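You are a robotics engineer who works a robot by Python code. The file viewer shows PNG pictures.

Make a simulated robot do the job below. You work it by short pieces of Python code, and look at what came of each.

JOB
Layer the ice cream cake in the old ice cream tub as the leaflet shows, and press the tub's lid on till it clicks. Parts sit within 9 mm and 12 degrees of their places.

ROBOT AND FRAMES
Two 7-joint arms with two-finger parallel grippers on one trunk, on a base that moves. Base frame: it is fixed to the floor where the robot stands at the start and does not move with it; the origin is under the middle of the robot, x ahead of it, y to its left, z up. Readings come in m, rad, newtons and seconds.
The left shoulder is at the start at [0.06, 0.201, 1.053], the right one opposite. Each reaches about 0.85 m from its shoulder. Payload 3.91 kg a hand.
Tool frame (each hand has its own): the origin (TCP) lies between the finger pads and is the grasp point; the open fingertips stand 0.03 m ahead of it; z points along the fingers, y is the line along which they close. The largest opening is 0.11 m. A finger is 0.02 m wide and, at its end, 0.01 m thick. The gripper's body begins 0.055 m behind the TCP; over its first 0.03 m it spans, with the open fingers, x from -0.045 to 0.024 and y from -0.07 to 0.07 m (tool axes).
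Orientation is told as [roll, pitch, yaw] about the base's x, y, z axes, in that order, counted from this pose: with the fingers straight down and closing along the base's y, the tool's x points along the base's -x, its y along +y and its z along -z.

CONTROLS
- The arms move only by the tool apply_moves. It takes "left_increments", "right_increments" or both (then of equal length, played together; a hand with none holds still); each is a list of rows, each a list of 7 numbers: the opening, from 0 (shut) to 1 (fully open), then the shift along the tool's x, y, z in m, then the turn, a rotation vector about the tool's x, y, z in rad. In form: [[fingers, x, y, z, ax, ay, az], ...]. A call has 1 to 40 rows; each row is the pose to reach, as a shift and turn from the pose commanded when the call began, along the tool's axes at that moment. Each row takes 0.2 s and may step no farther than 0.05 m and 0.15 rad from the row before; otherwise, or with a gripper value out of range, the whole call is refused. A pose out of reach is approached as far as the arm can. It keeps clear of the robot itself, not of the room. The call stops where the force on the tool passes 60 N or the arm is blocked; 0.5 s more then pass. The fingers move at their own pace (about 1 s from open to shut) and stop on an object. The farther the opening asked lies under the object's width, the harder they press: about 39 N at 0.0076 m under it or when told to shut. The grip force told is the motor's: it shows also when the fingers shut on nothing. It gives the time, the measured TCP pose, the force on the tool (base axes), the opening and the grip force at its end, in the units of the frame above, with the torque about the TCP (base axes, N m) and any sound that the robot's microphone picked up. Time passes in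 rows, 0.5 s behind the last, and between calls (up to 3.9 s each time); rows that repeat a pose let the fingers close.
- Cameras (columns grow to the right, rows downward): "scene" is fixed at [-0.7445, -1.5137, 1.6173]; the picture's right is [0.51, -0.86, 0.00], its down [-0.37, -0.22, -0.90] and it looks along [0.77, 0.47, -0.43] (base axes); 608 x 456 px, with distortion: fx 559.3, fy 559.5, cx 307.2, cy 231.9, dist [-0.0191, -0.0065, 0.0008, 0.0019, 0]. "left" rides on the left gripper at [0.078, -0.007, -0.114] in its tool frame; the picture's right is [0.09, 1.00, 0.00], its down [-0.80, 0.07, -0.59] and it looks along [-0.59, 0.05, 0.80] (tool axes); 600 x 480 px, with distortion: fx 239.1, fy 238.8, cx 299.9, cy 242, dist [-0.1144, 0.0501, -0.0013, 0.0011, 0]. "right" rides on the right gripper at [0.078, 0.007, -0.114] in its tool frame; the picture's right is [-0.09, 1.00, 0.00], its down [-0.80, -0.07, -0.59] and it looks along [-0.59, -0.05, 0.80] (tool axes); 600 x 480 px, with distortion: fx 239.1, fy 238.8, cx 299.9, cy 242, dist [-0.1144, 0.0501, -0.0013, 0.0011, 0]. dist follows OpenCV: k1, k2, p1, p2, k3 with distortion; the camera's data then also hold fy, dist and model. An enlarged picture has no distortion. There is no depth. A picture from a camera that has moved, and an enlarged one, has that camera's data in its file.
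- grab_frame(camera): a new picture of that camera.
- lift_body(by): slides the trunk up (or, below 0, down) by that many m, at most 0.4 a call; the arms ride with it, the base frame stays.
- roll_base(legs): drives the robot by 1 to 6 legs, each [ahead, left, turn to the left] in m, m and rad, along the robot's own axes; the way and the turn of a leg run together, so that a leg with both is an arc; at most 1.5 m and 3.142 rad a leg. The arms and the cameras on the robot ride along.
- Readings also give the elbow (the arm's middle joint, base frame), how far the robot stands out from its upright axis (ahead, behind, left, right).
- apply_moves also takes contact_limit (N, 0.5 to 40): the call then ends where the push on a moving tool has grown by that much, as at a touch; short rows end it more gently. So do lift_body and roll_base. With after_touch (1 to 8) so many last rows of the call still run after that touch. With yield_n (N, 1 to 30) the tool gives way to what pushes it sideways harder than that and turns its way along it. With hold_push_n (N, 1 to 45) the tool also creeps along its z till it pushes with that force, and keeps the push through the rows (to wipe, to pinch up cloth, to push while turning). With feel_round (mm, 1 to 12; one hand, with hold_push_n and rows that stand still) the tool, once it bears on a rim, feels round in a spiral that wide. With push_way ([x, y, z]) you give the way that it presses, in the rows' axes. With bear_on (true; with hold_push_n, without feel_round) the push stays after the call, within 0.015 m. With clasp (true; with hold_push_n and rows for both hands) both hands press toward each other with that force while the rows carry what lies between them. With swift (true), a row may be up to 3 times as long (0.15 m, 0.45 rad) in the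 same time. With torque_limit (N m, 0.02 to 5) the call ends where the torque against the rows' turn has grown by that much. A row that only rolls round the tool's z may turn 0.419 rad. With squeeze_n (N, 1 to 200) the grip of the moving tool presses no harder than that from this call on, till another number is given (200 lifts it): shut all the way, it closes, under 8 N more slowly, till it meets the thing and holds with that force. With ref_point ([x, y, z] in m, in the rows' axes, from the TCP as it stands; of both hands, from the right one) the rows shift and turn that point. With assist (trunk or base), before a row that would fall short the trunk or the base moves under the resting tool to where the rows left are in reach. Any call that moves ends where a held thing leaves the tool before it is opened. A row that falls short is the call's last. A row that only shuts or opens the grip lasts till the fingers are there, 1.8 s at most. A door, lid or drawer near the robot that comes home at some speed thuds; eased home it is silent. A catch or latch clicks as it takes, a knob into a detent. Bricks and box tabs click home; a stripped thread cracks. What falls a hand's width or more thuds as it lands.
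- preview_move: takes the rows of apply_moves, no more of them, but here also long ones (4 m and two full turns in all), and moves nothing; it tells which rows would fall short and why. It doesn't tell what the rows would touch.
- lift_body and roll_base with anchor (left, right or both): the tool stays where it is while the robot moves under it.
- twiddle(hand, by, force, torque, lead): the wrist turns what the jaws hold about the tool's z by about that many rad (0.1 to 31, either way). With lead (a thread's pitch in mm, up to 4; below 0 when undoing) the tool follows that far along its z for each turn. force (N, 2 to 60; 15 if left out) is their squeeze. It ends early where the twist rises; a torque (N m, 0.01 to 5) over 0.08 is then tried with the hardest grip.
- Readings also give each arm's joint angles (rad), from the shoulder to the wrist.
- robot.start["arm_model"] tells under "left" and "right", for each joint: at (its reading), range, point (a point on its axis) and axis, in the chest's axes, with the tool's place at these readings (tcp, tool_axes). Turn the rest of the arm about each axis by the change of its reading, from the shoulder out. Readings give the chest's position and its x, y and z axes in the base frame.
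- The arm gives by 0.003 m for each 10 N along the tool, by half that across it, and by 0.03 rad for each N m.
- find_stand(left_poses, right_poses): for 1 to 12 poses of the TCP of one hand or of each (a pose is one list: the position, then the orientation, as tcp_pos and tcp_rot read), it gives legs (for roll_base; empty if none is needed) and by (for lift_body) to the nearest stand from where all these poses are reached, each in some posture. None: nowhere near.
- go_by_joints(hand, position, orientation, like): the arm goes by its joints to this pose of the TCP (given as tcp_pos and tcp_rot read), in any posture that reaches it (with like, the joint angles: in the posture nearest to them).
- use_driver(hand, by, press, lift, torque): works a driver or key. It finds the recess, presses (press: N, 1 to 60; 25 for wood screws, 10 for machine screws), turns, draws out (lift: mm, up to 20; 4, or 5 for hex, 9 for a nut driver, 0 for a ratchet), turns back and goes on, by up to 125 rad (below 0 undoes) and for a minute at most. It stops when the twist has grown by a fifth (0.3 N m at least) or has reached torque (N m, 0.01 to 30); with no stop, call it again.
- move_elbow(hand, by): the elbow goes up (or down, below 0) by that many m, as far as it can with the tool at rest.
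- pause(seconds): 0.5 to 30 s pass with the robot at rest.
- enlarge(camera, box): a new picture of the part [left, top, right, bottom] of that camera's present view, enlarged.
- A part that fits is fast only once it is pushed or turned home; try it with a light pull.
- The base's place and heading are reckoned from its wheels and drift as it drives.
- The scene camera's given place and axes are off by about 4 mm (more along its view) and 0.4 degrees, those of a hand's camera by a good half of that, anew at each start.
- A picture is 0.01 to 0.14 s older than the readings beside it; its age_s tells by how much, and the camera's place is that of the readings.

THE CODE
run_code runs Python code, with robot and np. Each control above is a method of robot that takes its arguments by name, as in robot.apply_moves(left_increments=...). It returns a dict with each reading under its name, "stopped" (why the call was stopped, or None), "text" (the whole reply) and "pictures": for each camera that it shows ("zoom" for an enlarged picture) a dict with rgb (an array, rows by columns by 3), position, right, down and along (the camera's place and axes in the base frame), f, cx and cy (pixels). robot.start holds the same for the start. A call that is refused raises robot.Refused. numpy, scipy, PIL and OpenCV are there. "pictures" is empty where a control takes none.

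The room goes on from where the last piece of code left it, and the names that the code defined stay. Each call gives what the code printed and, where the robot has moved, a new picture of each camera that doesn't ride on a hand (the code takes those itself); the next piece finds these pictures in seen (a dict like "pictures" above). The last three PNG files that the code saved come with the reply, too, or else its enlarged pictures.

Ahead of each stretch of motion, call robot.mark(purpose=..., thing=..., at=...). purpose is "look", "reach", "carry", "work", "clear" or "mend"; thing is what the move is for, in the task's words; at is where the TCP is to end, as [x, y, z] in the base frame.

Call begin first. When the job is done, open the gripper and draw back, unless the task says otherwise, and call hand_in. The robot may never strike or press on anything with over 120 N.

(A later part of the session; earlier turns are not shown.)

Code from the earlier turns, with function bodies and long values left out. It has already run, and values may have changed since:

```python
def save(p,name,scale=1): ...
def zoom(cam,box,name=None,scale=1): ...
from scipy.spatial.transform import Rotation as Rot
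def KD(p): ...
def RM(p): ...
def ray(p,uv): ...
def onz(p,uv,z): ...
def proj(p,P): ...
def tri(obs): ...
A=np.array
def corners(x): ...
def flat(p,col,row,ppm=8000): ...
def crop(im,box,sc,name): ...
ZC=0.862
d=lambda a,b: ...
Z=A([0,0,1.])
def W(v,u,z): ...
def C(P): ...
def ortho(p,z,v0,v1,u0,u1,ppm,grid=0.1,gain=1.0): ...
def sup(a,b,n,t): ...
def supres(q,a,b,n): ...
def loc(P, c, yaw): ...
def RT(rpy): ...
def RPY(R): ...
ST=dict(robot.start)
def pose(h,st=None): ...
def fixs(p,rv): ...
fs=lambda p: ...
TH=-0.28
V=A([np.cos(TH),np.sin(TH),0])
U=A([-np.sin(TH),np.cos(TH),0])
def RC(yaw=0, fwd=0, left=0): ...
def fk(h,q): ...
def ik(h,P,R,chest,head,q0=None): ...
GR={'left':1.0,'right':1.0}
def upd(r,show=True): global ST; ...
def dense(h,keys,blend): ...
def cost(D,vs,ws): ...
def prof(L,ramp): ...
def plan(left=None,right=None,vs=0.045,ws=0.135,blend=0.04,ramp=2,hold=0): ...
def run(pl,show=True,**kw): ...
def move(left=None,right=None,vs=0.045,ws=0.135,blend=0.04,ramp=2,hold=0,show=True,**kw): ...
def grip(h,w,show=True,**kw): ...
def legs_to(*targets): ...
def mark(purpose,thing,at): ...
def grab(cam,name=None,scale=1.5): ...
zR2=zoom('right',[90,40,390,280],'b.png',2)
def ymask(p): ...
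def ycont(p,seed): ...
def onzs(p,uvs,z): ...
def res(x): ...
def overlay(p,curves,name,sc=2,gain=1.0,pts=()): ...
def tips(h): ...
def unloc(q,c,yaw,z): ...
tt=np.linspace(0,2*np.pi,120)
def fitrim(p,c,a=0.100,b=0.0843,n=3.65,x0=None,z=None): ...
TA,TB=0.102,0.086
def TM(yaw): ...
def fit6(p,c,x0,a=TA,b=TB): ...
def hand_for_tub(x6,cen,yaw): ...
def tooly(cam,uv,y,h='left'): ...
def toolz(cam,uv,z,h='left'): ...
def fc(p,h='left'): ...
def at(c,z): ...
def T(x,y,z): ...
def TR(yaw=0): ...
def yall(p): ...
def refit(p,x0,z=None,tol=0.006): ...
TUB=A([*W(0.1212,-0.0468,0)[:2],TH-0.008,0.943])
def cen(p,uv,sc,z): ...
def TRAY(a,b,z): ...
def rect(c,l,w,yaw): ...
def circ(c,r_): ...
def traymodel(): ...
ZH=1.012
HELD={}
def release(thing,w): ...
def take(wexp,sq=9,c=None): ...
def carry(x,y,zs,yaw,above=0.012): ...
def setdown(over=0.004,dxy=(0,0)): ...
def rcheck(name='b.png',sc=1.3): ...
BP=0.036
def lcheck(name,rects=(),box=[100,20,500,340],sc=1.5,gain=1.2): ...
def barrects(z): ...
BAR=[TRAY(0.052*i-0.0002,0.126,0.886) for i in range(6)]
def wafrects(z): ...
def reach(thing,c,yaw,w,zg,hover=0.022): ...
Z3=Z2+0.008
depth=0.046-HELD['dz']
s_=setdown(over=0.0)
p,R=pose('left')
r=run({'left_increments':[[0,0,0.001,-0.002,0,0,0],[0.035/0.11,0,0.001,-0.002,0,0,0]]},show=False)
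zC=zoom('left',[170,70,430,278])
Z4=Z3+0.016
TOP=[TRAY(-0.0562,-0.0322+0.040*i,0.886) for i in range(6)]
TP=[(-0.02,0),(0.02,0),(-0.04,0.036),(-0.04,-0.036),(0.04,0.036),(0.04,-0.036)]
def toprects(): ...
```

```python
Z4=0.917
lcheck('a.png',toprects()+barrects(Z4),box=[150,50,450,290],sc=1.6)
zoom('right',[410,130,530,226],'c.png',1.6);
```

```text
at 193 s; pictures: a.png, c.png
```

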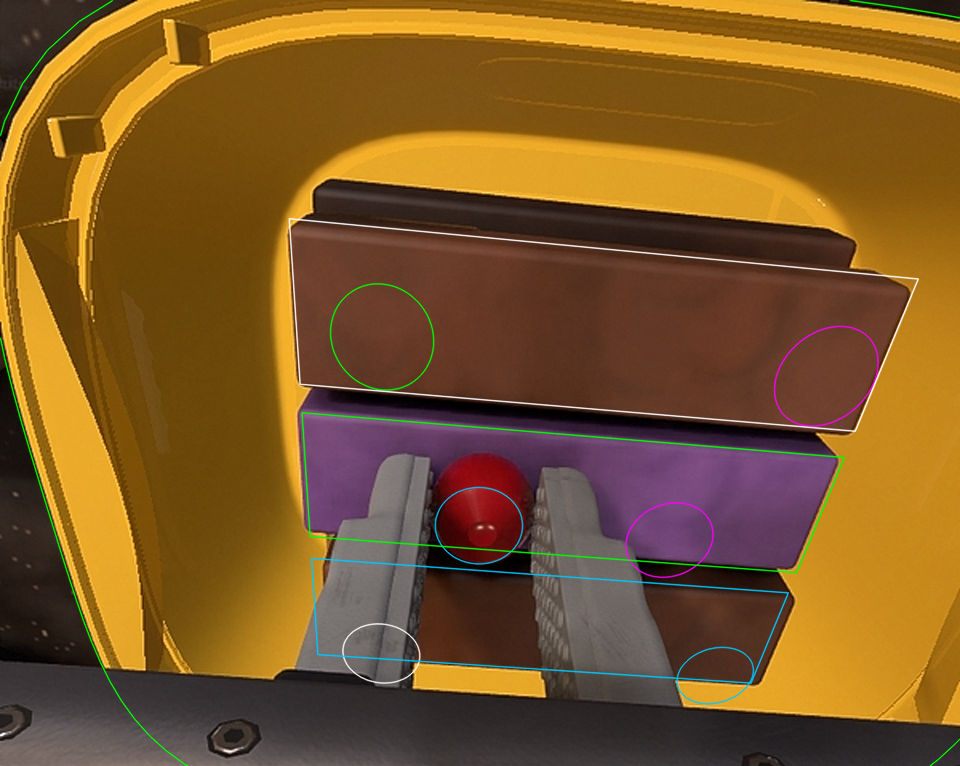

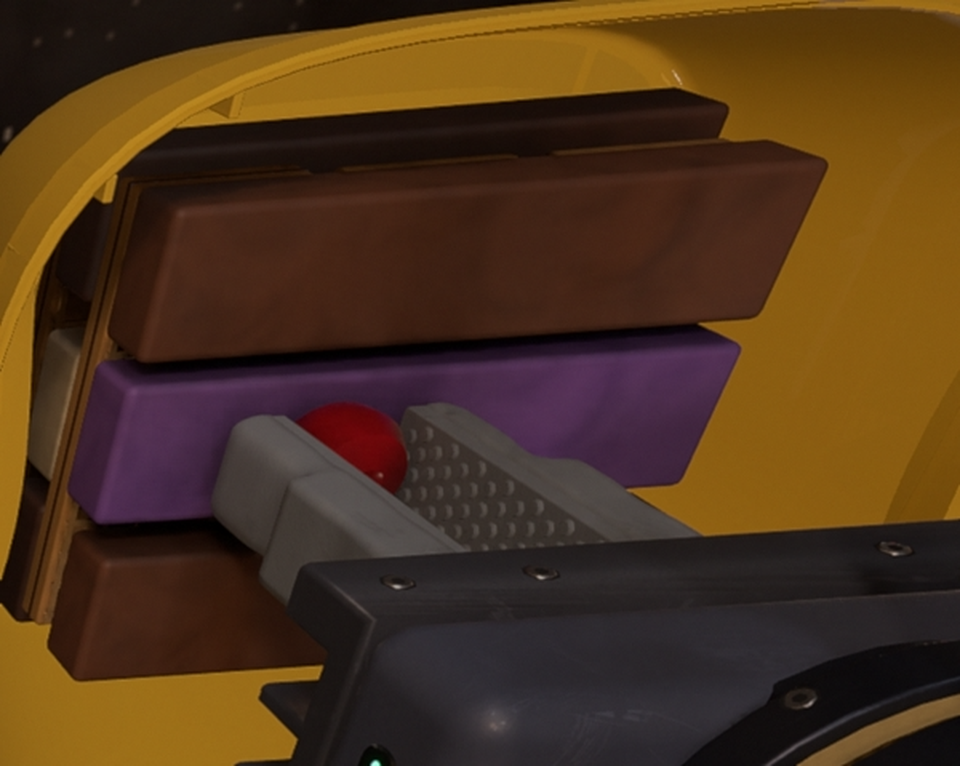

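```python
release('cherry',0.032)
reach('cherry',TOP[4],0,0.032,0.9035,hover=0.024)
zC=zoom('left',[170,70,430,278]);overlay(fc(zC),traymodel()[12:],'a.png',1.2)
rcheck('b.png')
take(0.022,sq=8)
carry(*TP[1],Z4,0,above=0.009)
assert ST['left_width']>0.017
s_=setdown();assert abs(s_-Z4)<0.0035
release('cherry',0.032)
lcheck('c.png',toprects(),box=[150,50,450,290],sc=1.4);
```

```text
over cherry 0.032 [-0.0005  0.0013  0.0406]
took cherry off [-0.0021 -0.0004] z 0.9025 w 0.0216 g 9.0 F [0.0, -0.6, -0.5]
set [ 0.0197 -0.0002] surface z 0.9186 expected 0.917 | stopped in row 5 (left hand): the force on the tool changed by as much [0.7, 0.2, 0.1]
at 202 s; pictures: scene, a.png, b.png, c.png
```

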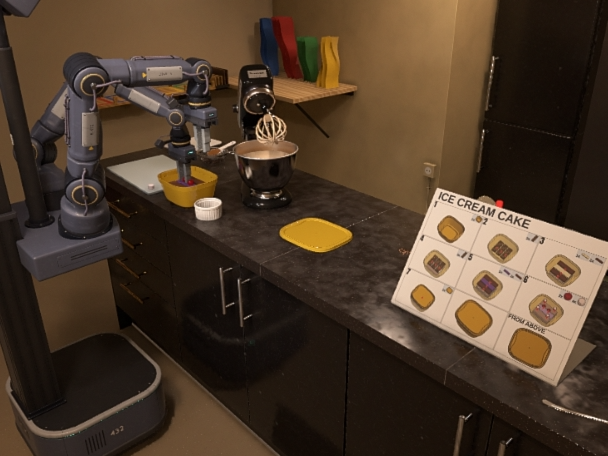

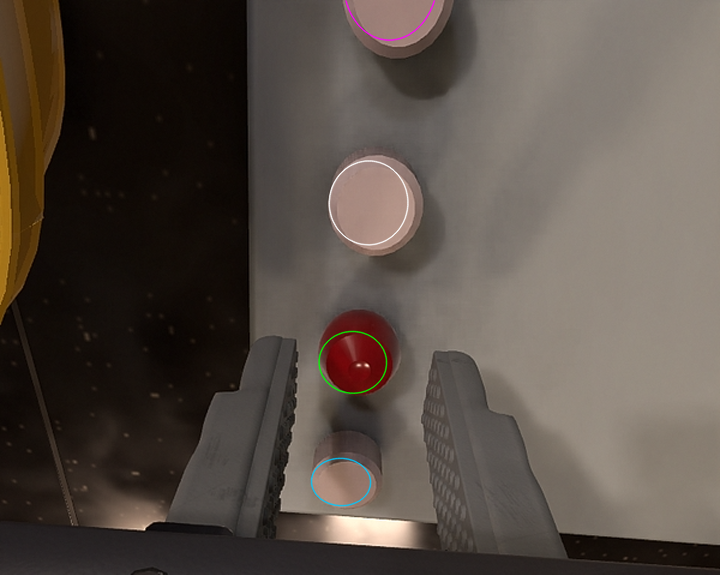

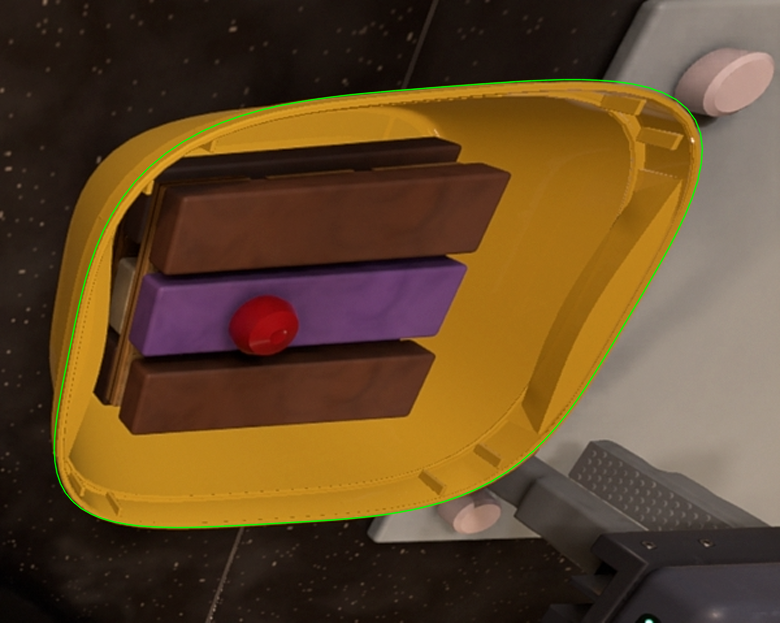

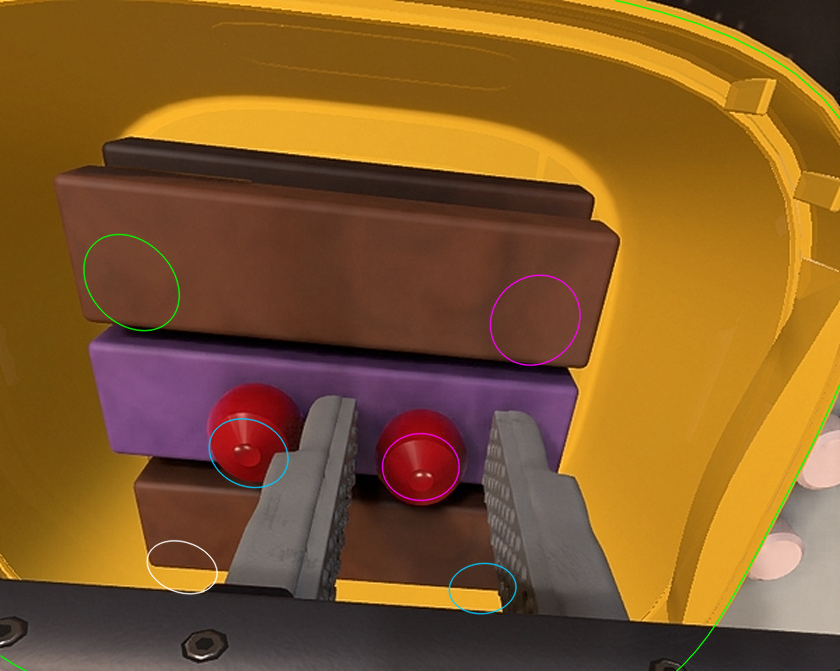

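```python
Z4=0.9178
TOP=[TRAY(-0.0555,-0.0318+0.040*i,0.886) for i in range(6)]
def mallow(i,j,name):
    reach('marshmallow',TOP[i],0,0.032,0.9035,hover=0.02)
    take(0.022,sq=8)
    carry(*TP[j],Z4,0,above=0.009)
    assert ST['left_width']>0.017
    s_=setdown();assert abs(s_-Z4)<0.0035
    release('marshmallow',0.032)
    return lcheck(name,toprects(),box=[130,50,470,322],sc=1.3)
mallow(3,2,'a.png');mallow(0,3,'b.png');
```

```text
over marshmallow 0.0321 [0.001  0.0003 0.0353]
took marshmallow off [ 0.0007 -0.0001] z 0.9053 w 0.0211 g 5.0 F [-0.5, -0.1, 0.0]
set [-0.0411  0.0376] surface z 0.9176 expected 0.9178 | stopped in row 4 (left hand): the force on the tool changed by as much [-0.1, 1.4, 0.0]
over marshmallow 0.0327 [-0.0004  0.0008  0.0381]
took marshmallow off [-0.0005 -0.0013] z 0.9033 w 0.0212 g 9.8 F [-0.2, -1.0, 1.7]
set [-0.0406 -0.0361] surface z 0.9177 expected 0.9178 | stopped in row 5 (left hand): the force on the tool changed by as much [-0.4, -0.1, -0.2]
at 222 s; pictures: scene, a.png, b.png
```

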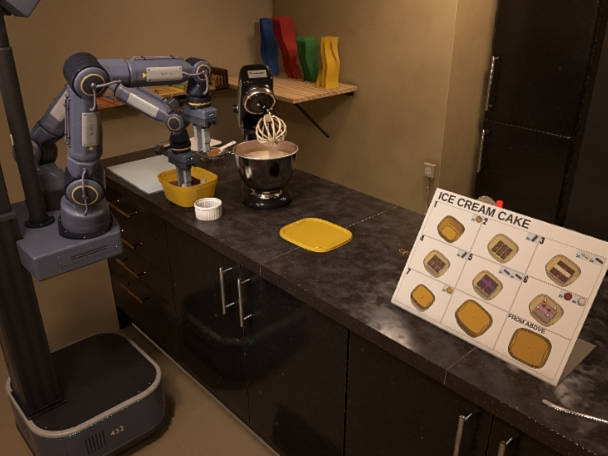

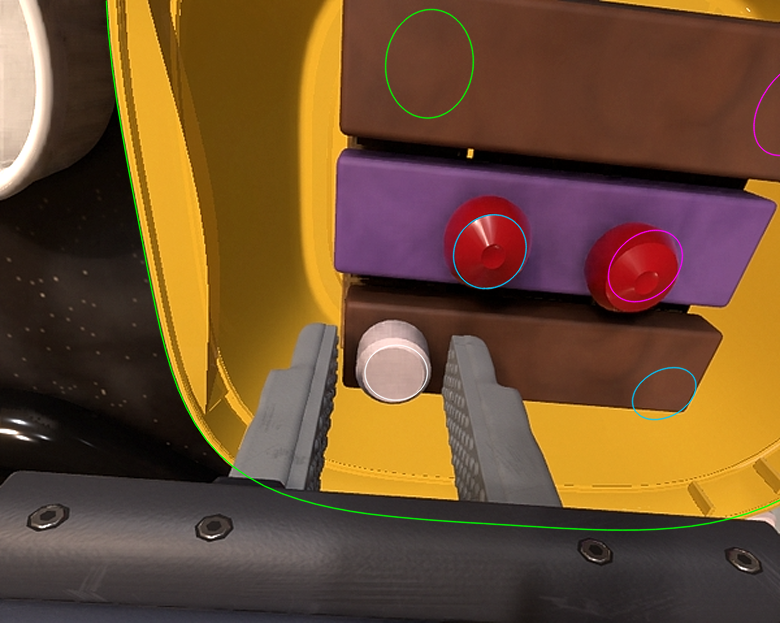

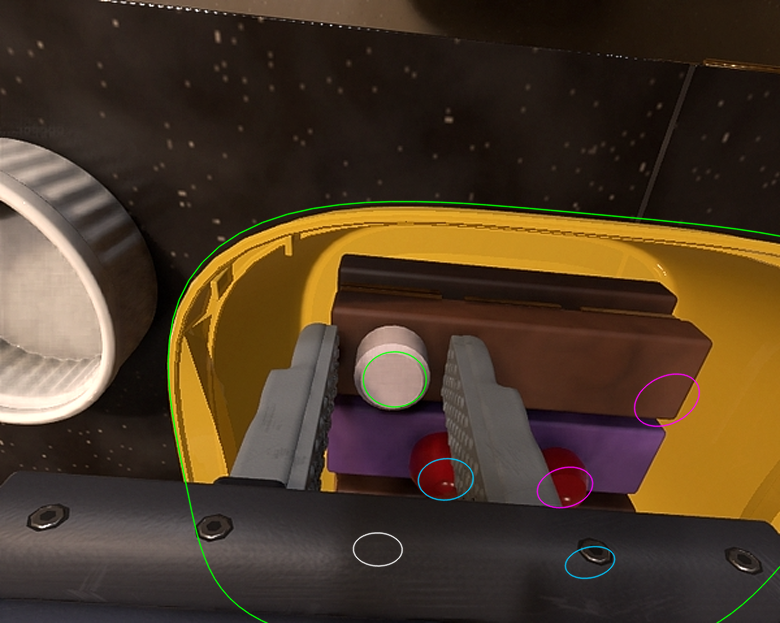

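```python
mallow(2,5,'a.png');zM=mallow(5,4,'b.png');rcheck('c.png');
```

```text
over marshmallow 0.032 [-0.0014  0.0019  0.0391]
took marshmallow off [ 0.002  -0.0015] z 0.9024 w 0.0211 g 8.2 F [-0.2, 0.8, -0.6]
set [ 0.04   -0.0353] surface z 0.9173 expected 0.9178 | stopped in row 5 (left hand): the force on the tool changed by as much [0.1, 0.2, -0.5]
over marshmallow 0.0322 [-0.0017  0.0007  0.0375]
took marshmallow off [0.0014 0.0009] z 0.9019 w 0.021 g 8.2 F [-0.4, -0.3, 0.2]
set [0.0399 0.0364] surface z 0.9189 expected 0.9178 | stopped in row 5 (left hand): the force on the tool changed by as much [-0.3, 0.1, -0.3]
at 240 s; pictures: scene, a.png, b.png, c.png
```

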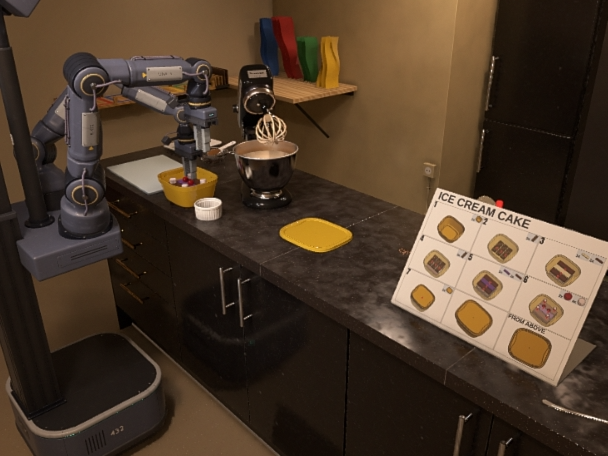

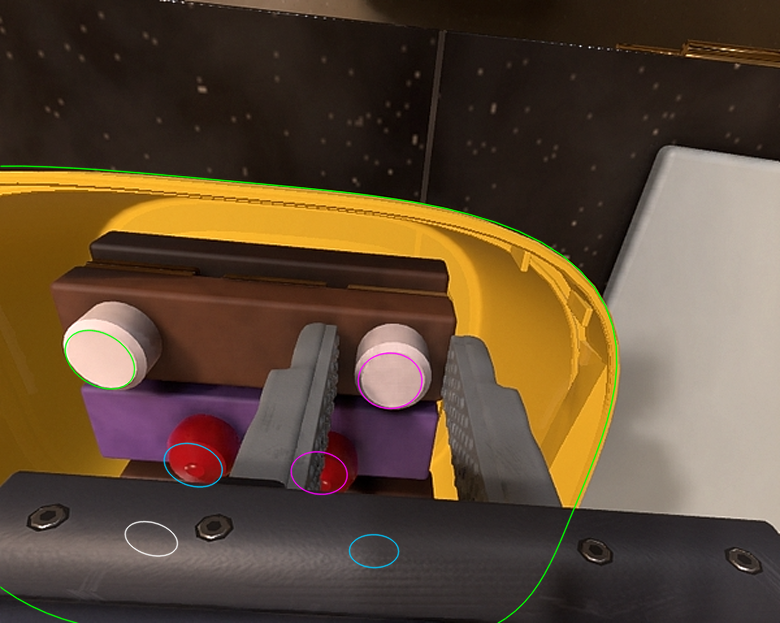

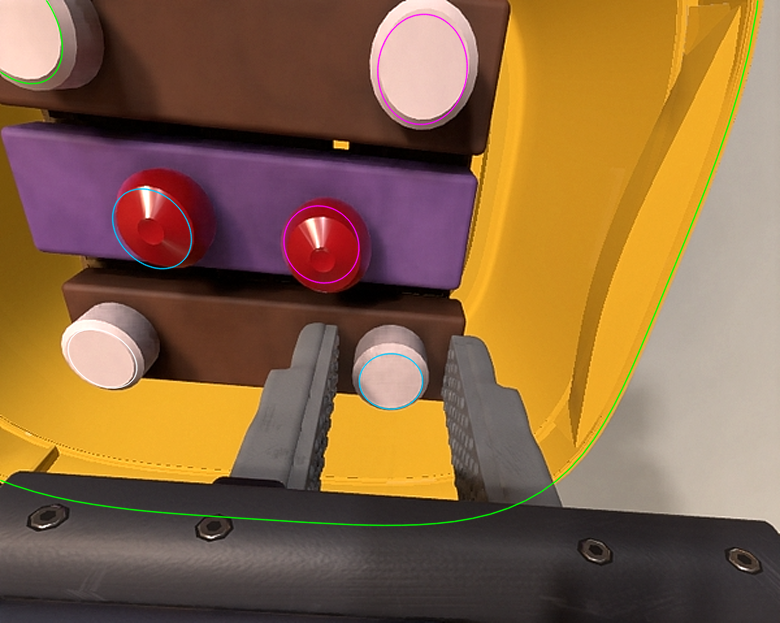

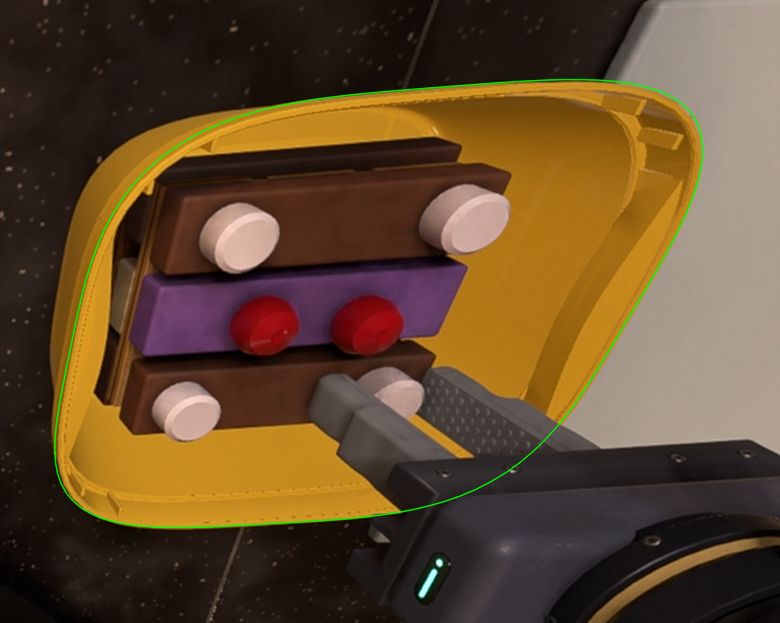

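```python
PIT,LEAN,WO=0.49,0.14,0.026
def endpose(sgn,cen,yaw,gap,zc=0.931):
    R=Rot.from_euler('z',yaw-TH).as_matrix()@RC(0,PIT,-sgn*LEAN)
    cp=unloc([sgn*(0.100+gap),0.002],cen,yaw,zc)[0]
    return cp-R@A([0,sgn*WO/2,0.020]),R
PL,RLc=endpose(1,TUB,TUB[2],0.006);PR,RRc=endpose(-1,TUB,TUB[2],0.006);print(C(PL),C(PR))
p,R=pose('left')
pl=plan(left=[(at(p,0.995),None,None),(PL+Z*0.05,RLc,WO),(PL,RLc,WO),(PL-U*0.008,RLc,WO)],right=[(PR+Z*0.05,RRc,WO),(PR,RRc,WO),(PR+U*0.008,RRc,WO)],blend=0.015)
print(robot.preview_move(**pl)['text'])
for ub in (-0.66,-0.69):
  ch=W(-0.275,ub,1.052)
  for v,z in ((0.18,1.016),(0.32,1.0),(0.465,0.931)):
    for h,sg in (('left',1),('right',-1)):
        P_,R_=endpose(sg,W(v,-0.755,0),TH,0,z);q,e,el=ik(h,P_,R_,ch,TH);pts_=ch+fk(h,q)[2]@Rot.from_euler('z',TH).as_matrix().T;print(ub,v,h,q.round(2),round(e,4),'elbow',C(el).round(3),'wrist',C(pts_[5]).round(3))
zoom('right',[0,190,240,400],'a.png',2);
```

```text
[0.1146 0.0488 0.9503] [ 0.113  -0.1423  0.9503]
every row is in reach
-0.66 0.18 left [-0.79  0.45 -0.16  1.89 -0.67  0.63  1.12] 0.0 elbow [-0.114 -0.451  1.374] wrist [ 0.076 -0.64   1.214]
-0.66 0.18 right [-0.1   0.13  0.07  2.06 -0.53  0.55  0.51] 0.0 elbow [-0.175 -0.972  1.369] wrist [ 0.076 -0.87   1.214]
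-0.66 0.32 left [-0.57  0.74 -0.15  1.43 -0.47  0.67  0.75] 0.0 elbow [-0.024 -0.489  1.328] wrist [ 0.216 -0.64   1.198]
-0.66 0.32 right [-0.04  0.51  0.07  1.58 -0.47  0.62  0.37] 0.0 elbow [-0.052 -0.956  1.332] wrist [ 0.216 -0.87   1.198]
-0.66 0.465 left [-0.35  1.22 -0.07  0.7  -0.37  0.84  0.48] 0.0 elbow [ 0.081 -0.521  1.199] wrist [ 0.361 -0.64   1.129]
-0.66 0.465 right [ 0.02  1.01  0.12  0.92 -0.43  0.77  0.21] 0.0 elbow [ 0.069 -0.928  1.221] wrist [ 0.361 -0.87   1.129]
-0.69 0.18 left [-0.72  0.39 -0.15  1.94 -0.68  0.61  1.06] 0.0 elbow [-0.121 -0.46   1.375] wrist [ 0.076 -0.64   1.214]
-0.69 0.18 right [-0.18  0.16  0.08  2.06 -0.61  0.57  0.67] 0.0 elbow [-0.163 -0.996  1.369] wrist [ 0.076 -0.87   1.214]
-0.69 0.32 left [-0.51  0.7  -0.14  1.48 -0.47  0.64  0.7 ] 0.0 elbow [-0.028 -0.5    1.332] wrist [ 0.216 -0.64   1.198]
-0.69 0.32 right [-0.12  0.53  0.05  1.58 -0.51  0.62  0.47] 0.0 elbow [-0.046 -0.971  1.333] wrist [ 0.216 -0.87   1.198]
-0.69 0.465 left [-0.31  1.17 -0.06  0.77 -0.37  0.81  0.44] 0.0 elbow [ 0.08  -0.531  1.209] wrist [ 0.361 -0.64   1.129]
-0.69 0.465 right [-0.04  1.02  0.1   0.92 -0.44  0.76  0.27] 0.0 elbow [ 0.072 -0.941  1.222] wrist [ 0.361 -0.87   1.129]
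at 240 s; pictures: scene, a.png
```

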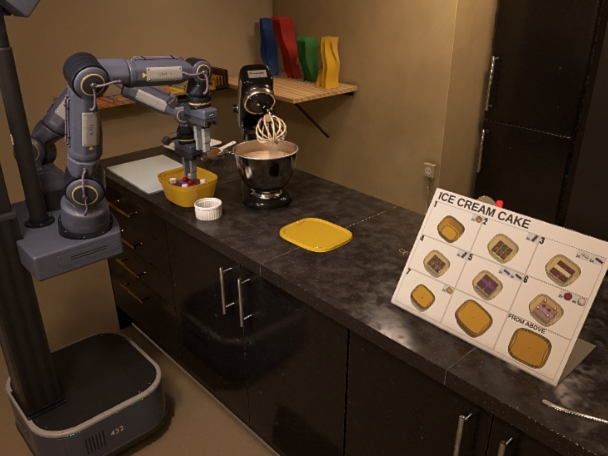

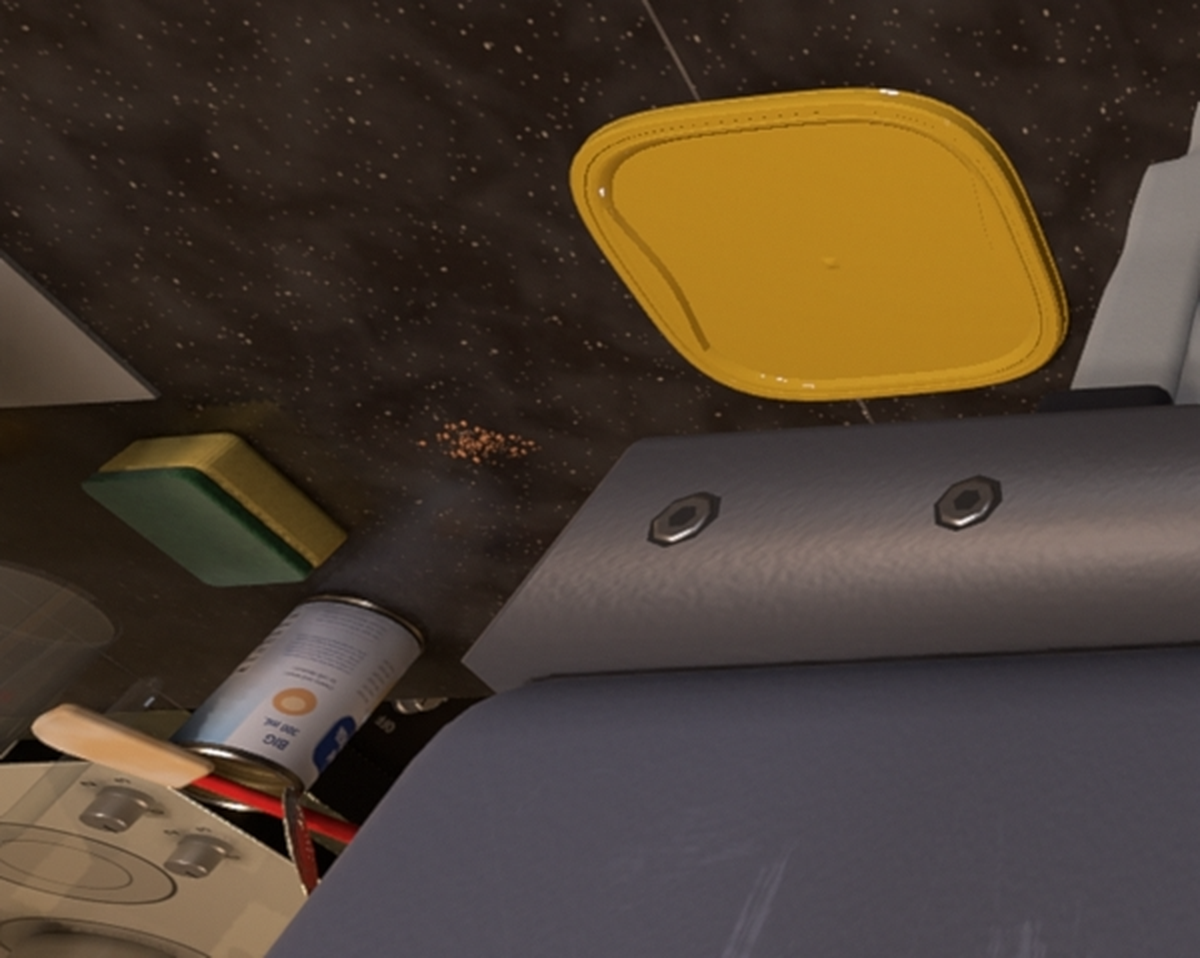

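```python
zO=zoom('right',[0,190,240,400])
print('tin foot',C(onzs(zO,A([(305,600),(350,597),(425,640)])/2,ZC))[:,:2].tolist(),'sponge',C(onzs(zO,A([(232,433),(346,537)])/2,ZC))[:,:2].tolist(),'leaflet back',C(onzs(zO,A([(159,399)])/2,ZC)),'crumbs',C(onzs(zO,A([(477,441)])/2,ZC)),C(onzs(zR2,A([(1015,180)])/2,ZC)))
for z in (0.95,0.97,0.99): print(z,'tin top',C(onzs(zO,A([(240,752)])/2,z))[:,:2],'spatula',C(onzs(zO,A([(50,725),(355,835)])/2,z))[:,:2].tolist())
mark('reach','ice cream tub',PL)
p,R=pose('left')
r=move(left=[(at(p,0.997),None,None),(PL+Z*0.04,RLc,WO)],right=[(PR+Z*0.04,RRc,WO)],blend=0.012,squeeze_n=200)
def tipsdown(h,dz): return [t_-Z*dz for t_ in tips(h)]
rimc=lambda x,z=None: unloc(sup(TA,TB,3.65,tt),x,x[2],x[3] if z is None else z)
zA=zoom('left',[20,90,380,378]);zB2=zoom('right',[220,90,580,378])
overlay(fc(zA),[rimc(TUB,0.942)]+tipsdown('left',0.02)+toprects(),'a.png',1.8)
overlay(fc(zB2,'right'),[rimc(TUB,0.942)]+tipsdown('right',0.02)+tips('right'),'b.png',1.8);
```

```text
tin foot [[0.48627805257383294, -1.0410995926776732], [0.48565492376463204, -1.009219841881912], [0.5367301467818087, -0.9921069399380728]] sponge [[0.33297929422052214, -0.9682143521255336], [0.42647654478234226, -0.9685346277289616]] leaflet back [[ 0.3042 -0.9877  0.862 ]] crumbs [[ 0.3511 -0.8342  0.862 ]] [[ 0.3606 -0.8341  0.862 ]]
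0.95 tin top [[ 0.5108 -1.0209]] spatula [[0.47225832837119996, -1.1082533803318815], [0.6200397782536979, -1.0271027857761916]]
0.97 tin top [[ 0.4749 -0.9725]] spatula [[0.4388451056669959, -1.054126636772714], [0.576935968671953, -0.9782973926796922]]
0.99 tin top [[ 0.439  -0.9241]] spatula [[0.40543188296279176, -0.9999998932135461], [0.533832159090208, -0.9294919995831926]]
t 242.0 stopped None base [-0.3342  0.0564] -0.005 chest z 1.0512 {"left joints allow a turn about the tool's z of": [4.538, -3.316], "right joints allow a turn about the tool's z of": [4.014, -4.014]}
  left [0.1154 0.0513 0.9912] rot [-0.16  -0.489  0.068] w 0.0265 g 0.1 F [-0.8, 0.4, 0.9] T [0.04, 0.02, 0.0] elb [-0.17  0.22  1.37]
  right [ 0.1126 -0.141   0.9936] rot [ 0.156 -0.486 -0.078] w 0.0257 g 0.1 F [0.1, 0.2, 0.4] T [-0.02, -0.02, -0.01] elb [-0.21 -0.27  1.36]
at 242 s; pictures: scene, a.png, b.png
```

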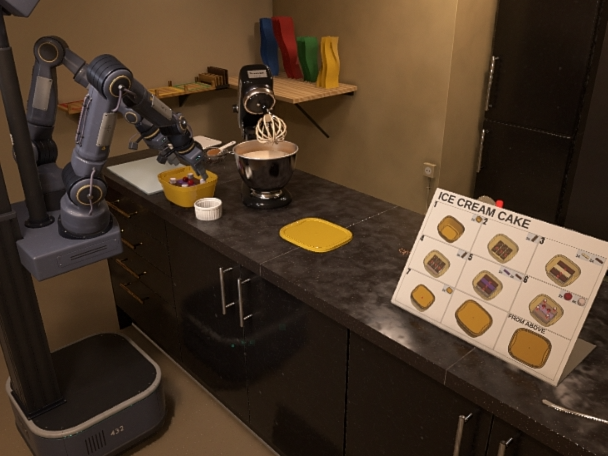

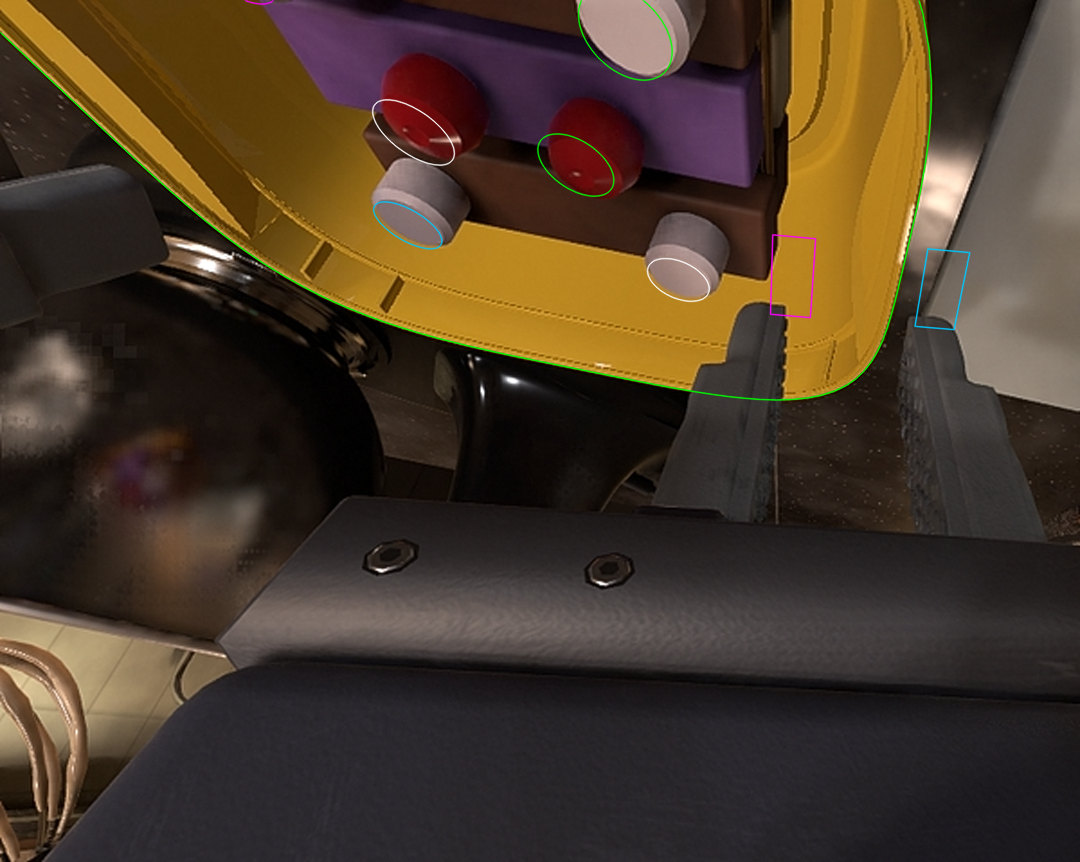

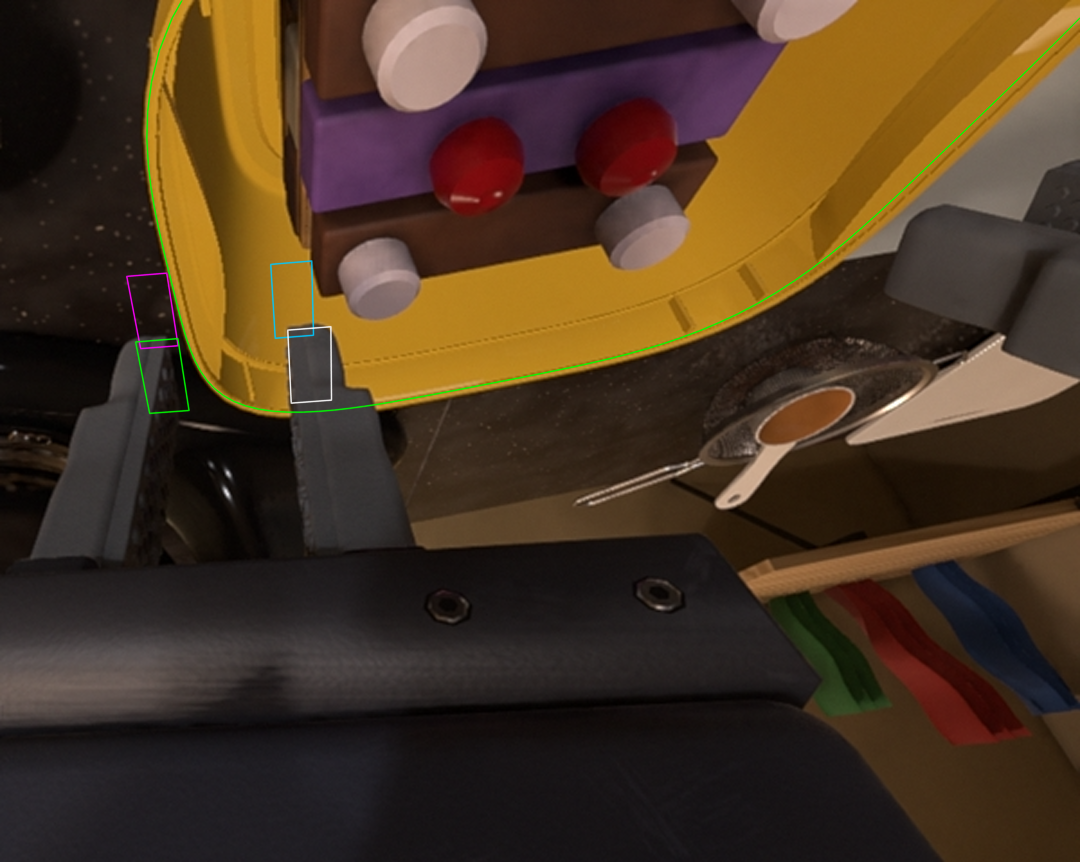

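```python
r=move(left=[(PL-U*0.001,RLc,WO)],right=[(PR-U*0.002+Z*0.028,RRc,WO),(PR-U*0.001,RRc,WO)],vs=0.005,ramp=0,blend=0.003,contact_limit=3)
zA=zoom('left',[200,140,400,300],'a.png',1.5);zB2=zoom('right',[200,140,400,300],'b.png',1.5)
zoom('scene',[140,130,250,212],'c.png',1.8);
```

```text
t 244.1 stopped None base [-0.3342  0.0564] -0.005 chest z 1.0512 {"left joints allow a turn about the tool's z of": [4.712, -3.491], "right joints allow a turn about the tool's z of": [4.189, -4.189]}
  left [0.1139 0.0451 0.9493] rot [-0.157 -0.487  0.067] w 0.0265 g 0.0 F [-1.1, -1.2, -0.6] T [-0.02, -0.02, 0.01] elb [-0.16  0.19  1.36]
  right [ 0.115  -0.1434  0.9475] rot [ 0.156 -0.483 -0.085] w 0.0257 g 0.0 F [-0.2, 0.4, 0.8] T [0.02, -0.01, -0.02] elb [-0.18 -0.27  1.35]
at 244 s; pictures: scene, a.png, b.png, c.png
```

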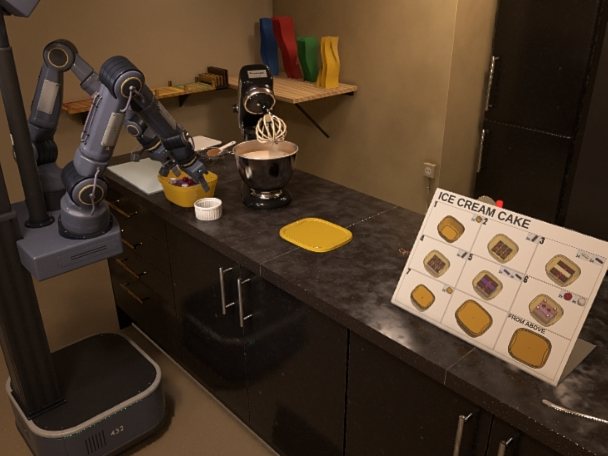

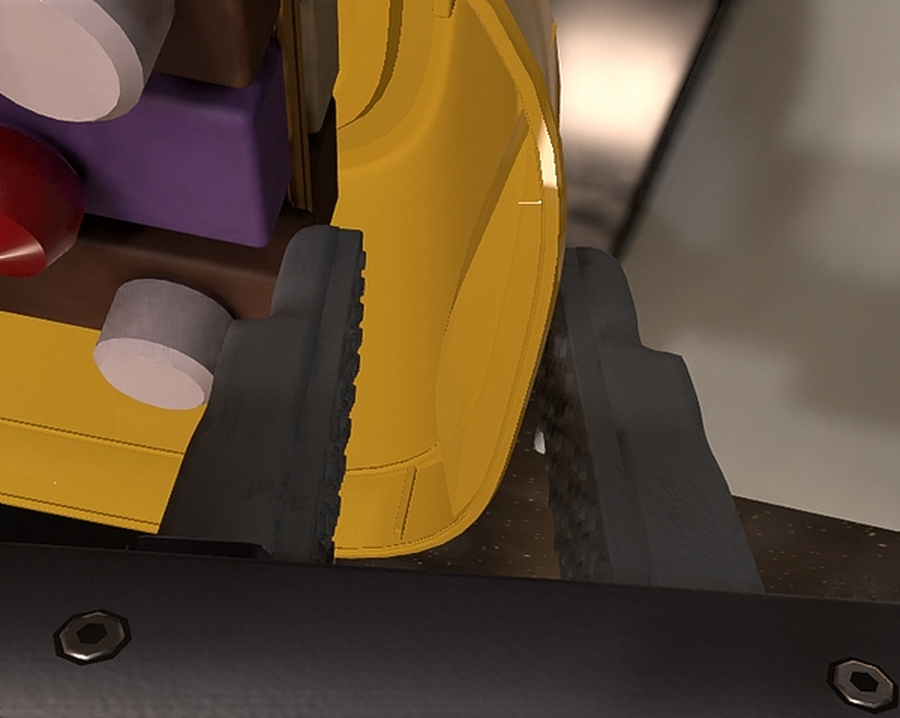

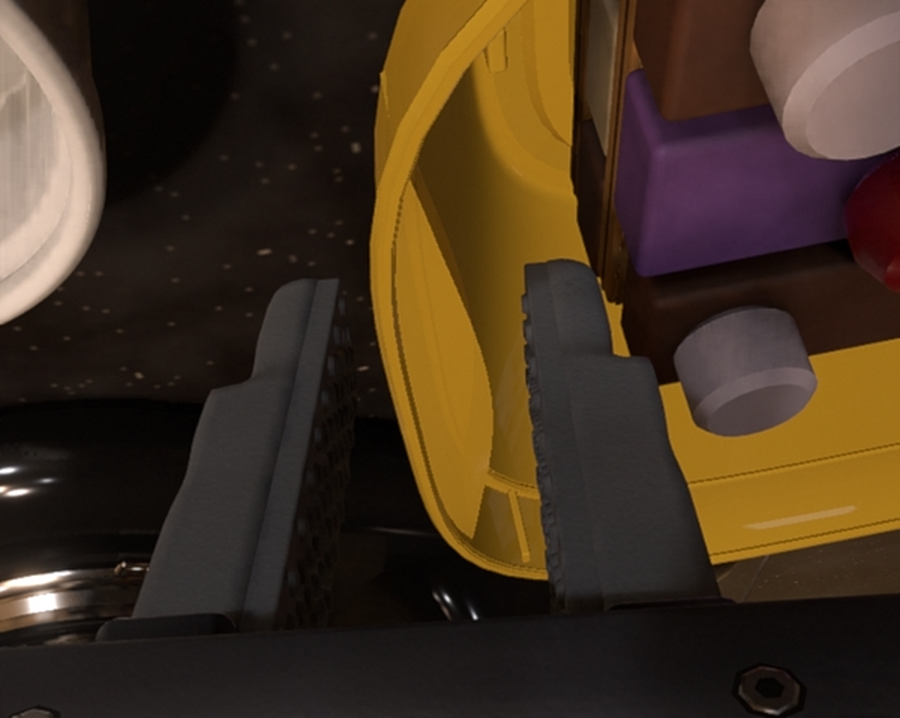

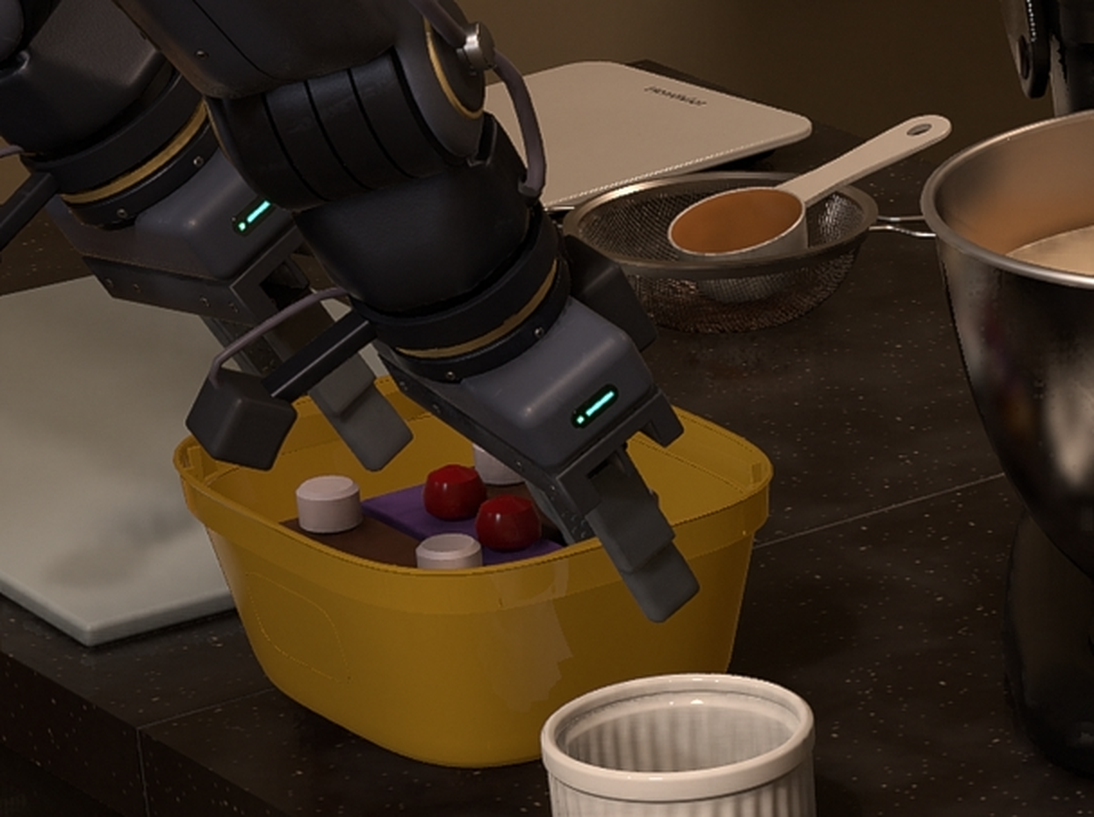

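```python
def midref():
    pl_,_=pose('left');pr_,Rr=pose('right');return (Rr.T@((pl_-pr_)/2)).tolist()
def both(shifts,yaws=None):
    out={}
    for h in ('left','right'):
        p,R=pose(h);out[h+'_increments']=[[GR[h],*(R.T@A(s_)).tolist(),*(R.T@(np.zeros(3) if yaws is None else yaws[i])).tolist()] for i,s_ in enumerate(shifts)]
    return out
def pathrows(ways,vs=0.03,ramp=3,blend=0.03):
    K=A([np.zeros(3)]+list(ways));out=[K[0]]
    for i in range(1,len(K)-1):
        a,b,c=K[i-1],K[i],K[i+1];s0=b+(a-b)*min(0.5,blend/np.linalg.norm(b-a));s1=b+(c-b)*min(0.5,blend/np.linalg.norm(c-b))
        for t in np.linspace(0,1,9): out.append((1-t)**2*s0+2*t*(1-t)*b+t*t*s1)
    out=A(out+[K[-1]]);S=np.r_[0,np.cumsum(np.linalg.norm(np.diff(out,axis=0),axis=1)+1e-9)]
    pr=prof(S[-1]/vs,ramp);return np.stack([np.interp(pr*S[-1],S,out[:,j]) for j in range(3)],1),pr
r=run(both([np.zeros(3)]*5),hold_push_n=10,clasp=True,ref_point=midref());print(r['text'][-500:])
zA=zoom('left',[200,140,400,300],'a.png',1.5);zB2=zoom('right',[200,140,400,300],'b.png',1.5)
```

```text
t 245.4 stopped None base [-0.3342  0.0564] -0.005 chest z 1.0512 {'left_mean force': [1.36, 4.3, 0.59], 'right_mean force': [-1.06, -4.08, 0.37], "left joints allow a turn about the tool's z of": [4.712, -3.316], "right joints allow a turn about the tool's z of": [4.189, -4.189]}
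  left [0.1144 0.037  0.9492] rot [-0.149 -0.485  0.071] w 0.0274 g 4.3 F [1.2, 8.1, 1.2] T [0.2, -0.04, 0.05] elb [-0.16  0.18  1.36]
  right [ 0.1124 -0.1356  0.9474] rot [ 0.147 -0.483 -0.083] w 0.0265 g 3.6 F [-1.9, -7.3, -0.1] T [-0.17, 0.07, 0.0] elb [-0.18 -0.26  1.35]
ight_joint angles: [0.082, 0.311, 0.159, 2.176, -1.044, 0.319, 0.963]
right_elbow: [0.2807, -0.3218, 1.351]
left joints allow a turn about the tool's z of: [4.712, -3.316]
right joints allow a turn about the tool's z of: [4.189, -4.189]
trunk travel left (down, up): [-0.496, 0.094]
robot x, y, heading: [0.2174, 0.0306, -0.285]
stands out: [0.474, 0.287, 0.297, 0.388]
chest position: [0.2178, 0.0309, 1.0512]
chest axes: [[0.9599, -0.2802, -0.0015], [0.2802, 0.9599, 0.0006], [0.0013, -0.001, 1.0]]
at 245 s; pictures: scene, a.png, b.png
```

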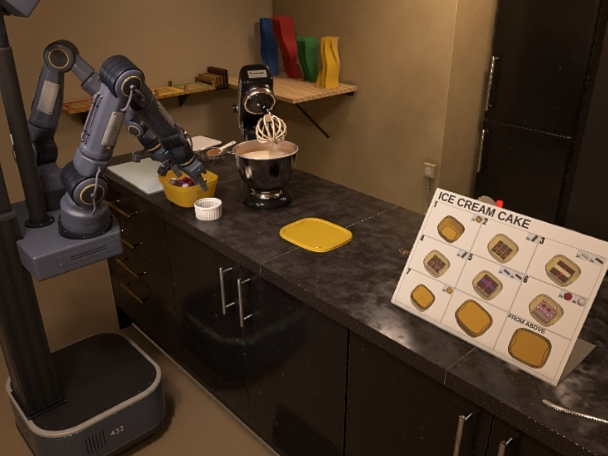

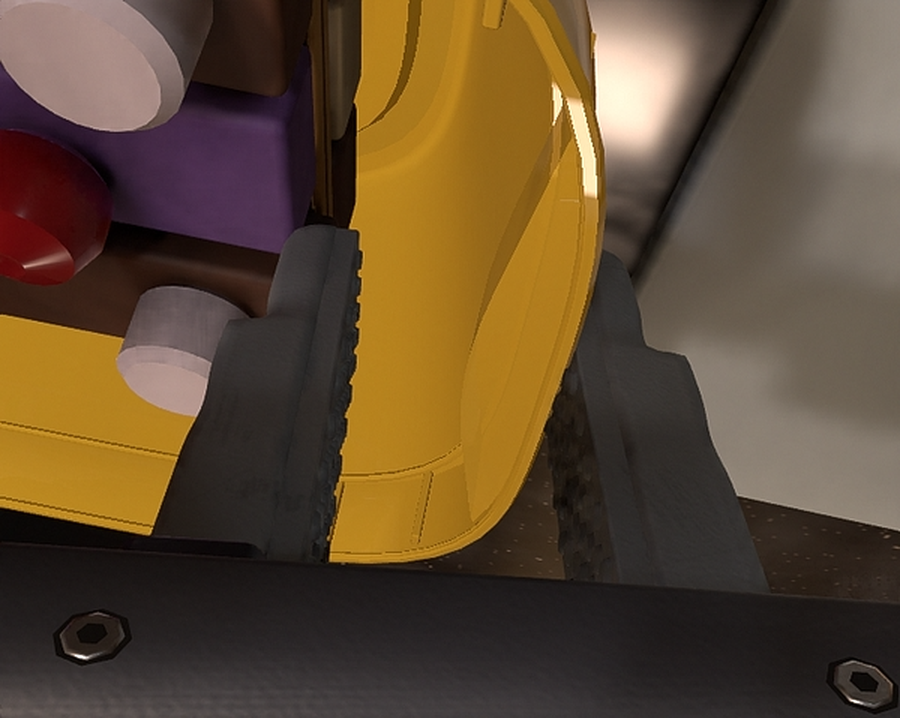

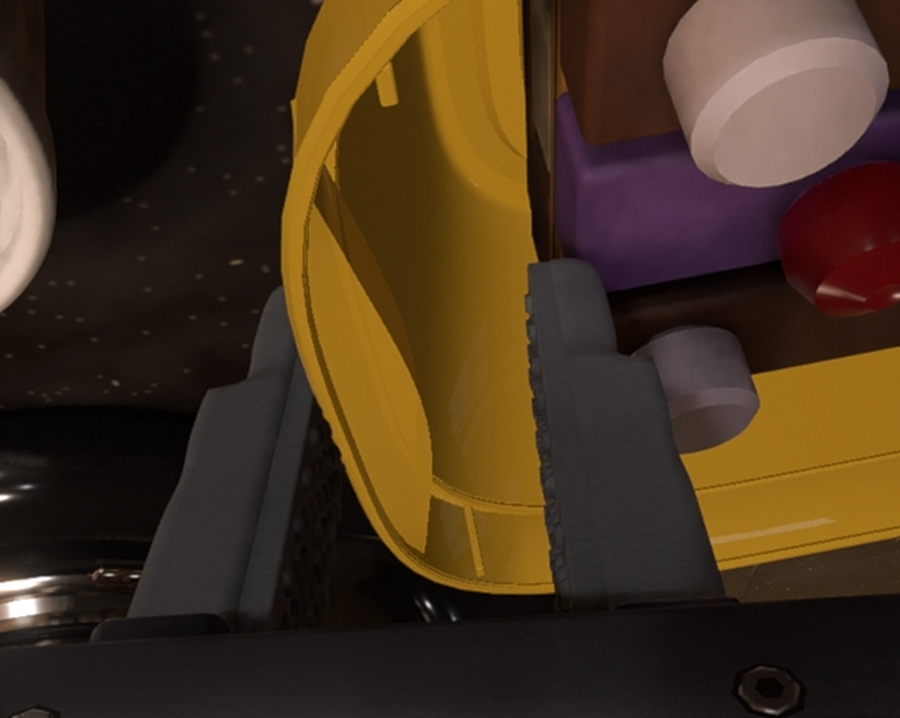

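```python
zA0,zB0=zA,zB2
CL0={h:pose(h) for h in ('left','right')}
mark('carry','ice cream tub',endpose(1,W(0.465,-0.755,0),TH,0)[0])
sh,_=pathrows([Z*0.015],vs=0.005,ramp=2)
r=run(both(sh),hold_push_n=10,clasp=True,ref_point=midref())
zA=zoom('left',[200,140,400,300],'a.png',1.3);zB2=zoom('right',[200,140,400,300],'b.png',1.3)
zoom('scene',[140,130,250,212],'c.png',1.5);
```

```text
t 247.1 stopped None base [-0.3342  0.0564] -0.005 chest z 1.0512 {"left joints allow a turn about the tool's z of": [4.538, -3.316], "right joints allow a turn about the tool's z of": [4.014, -4.189]}
  left [0.1148 0.0369 0.9636] rot [-0.147 -0.48   0.069] w 0.0274 g 5.4 F [2.6, 9.2, -2.0] T [0.15, -0.05, 0.01] elb [-0.16  0.19  1.37]
  right [ 0.1127 -0.1347  0.9624] rot [ 0.143 -0.48  -0.085] w 0.0268 g 5.4 F [-2.4, -10.4, -2.5] T [-0.16, 0.04, -0.06] elb [-0.19 -0.26  1.36]
at 247 s; pictures: scene, a.png, b.png, c.png
```

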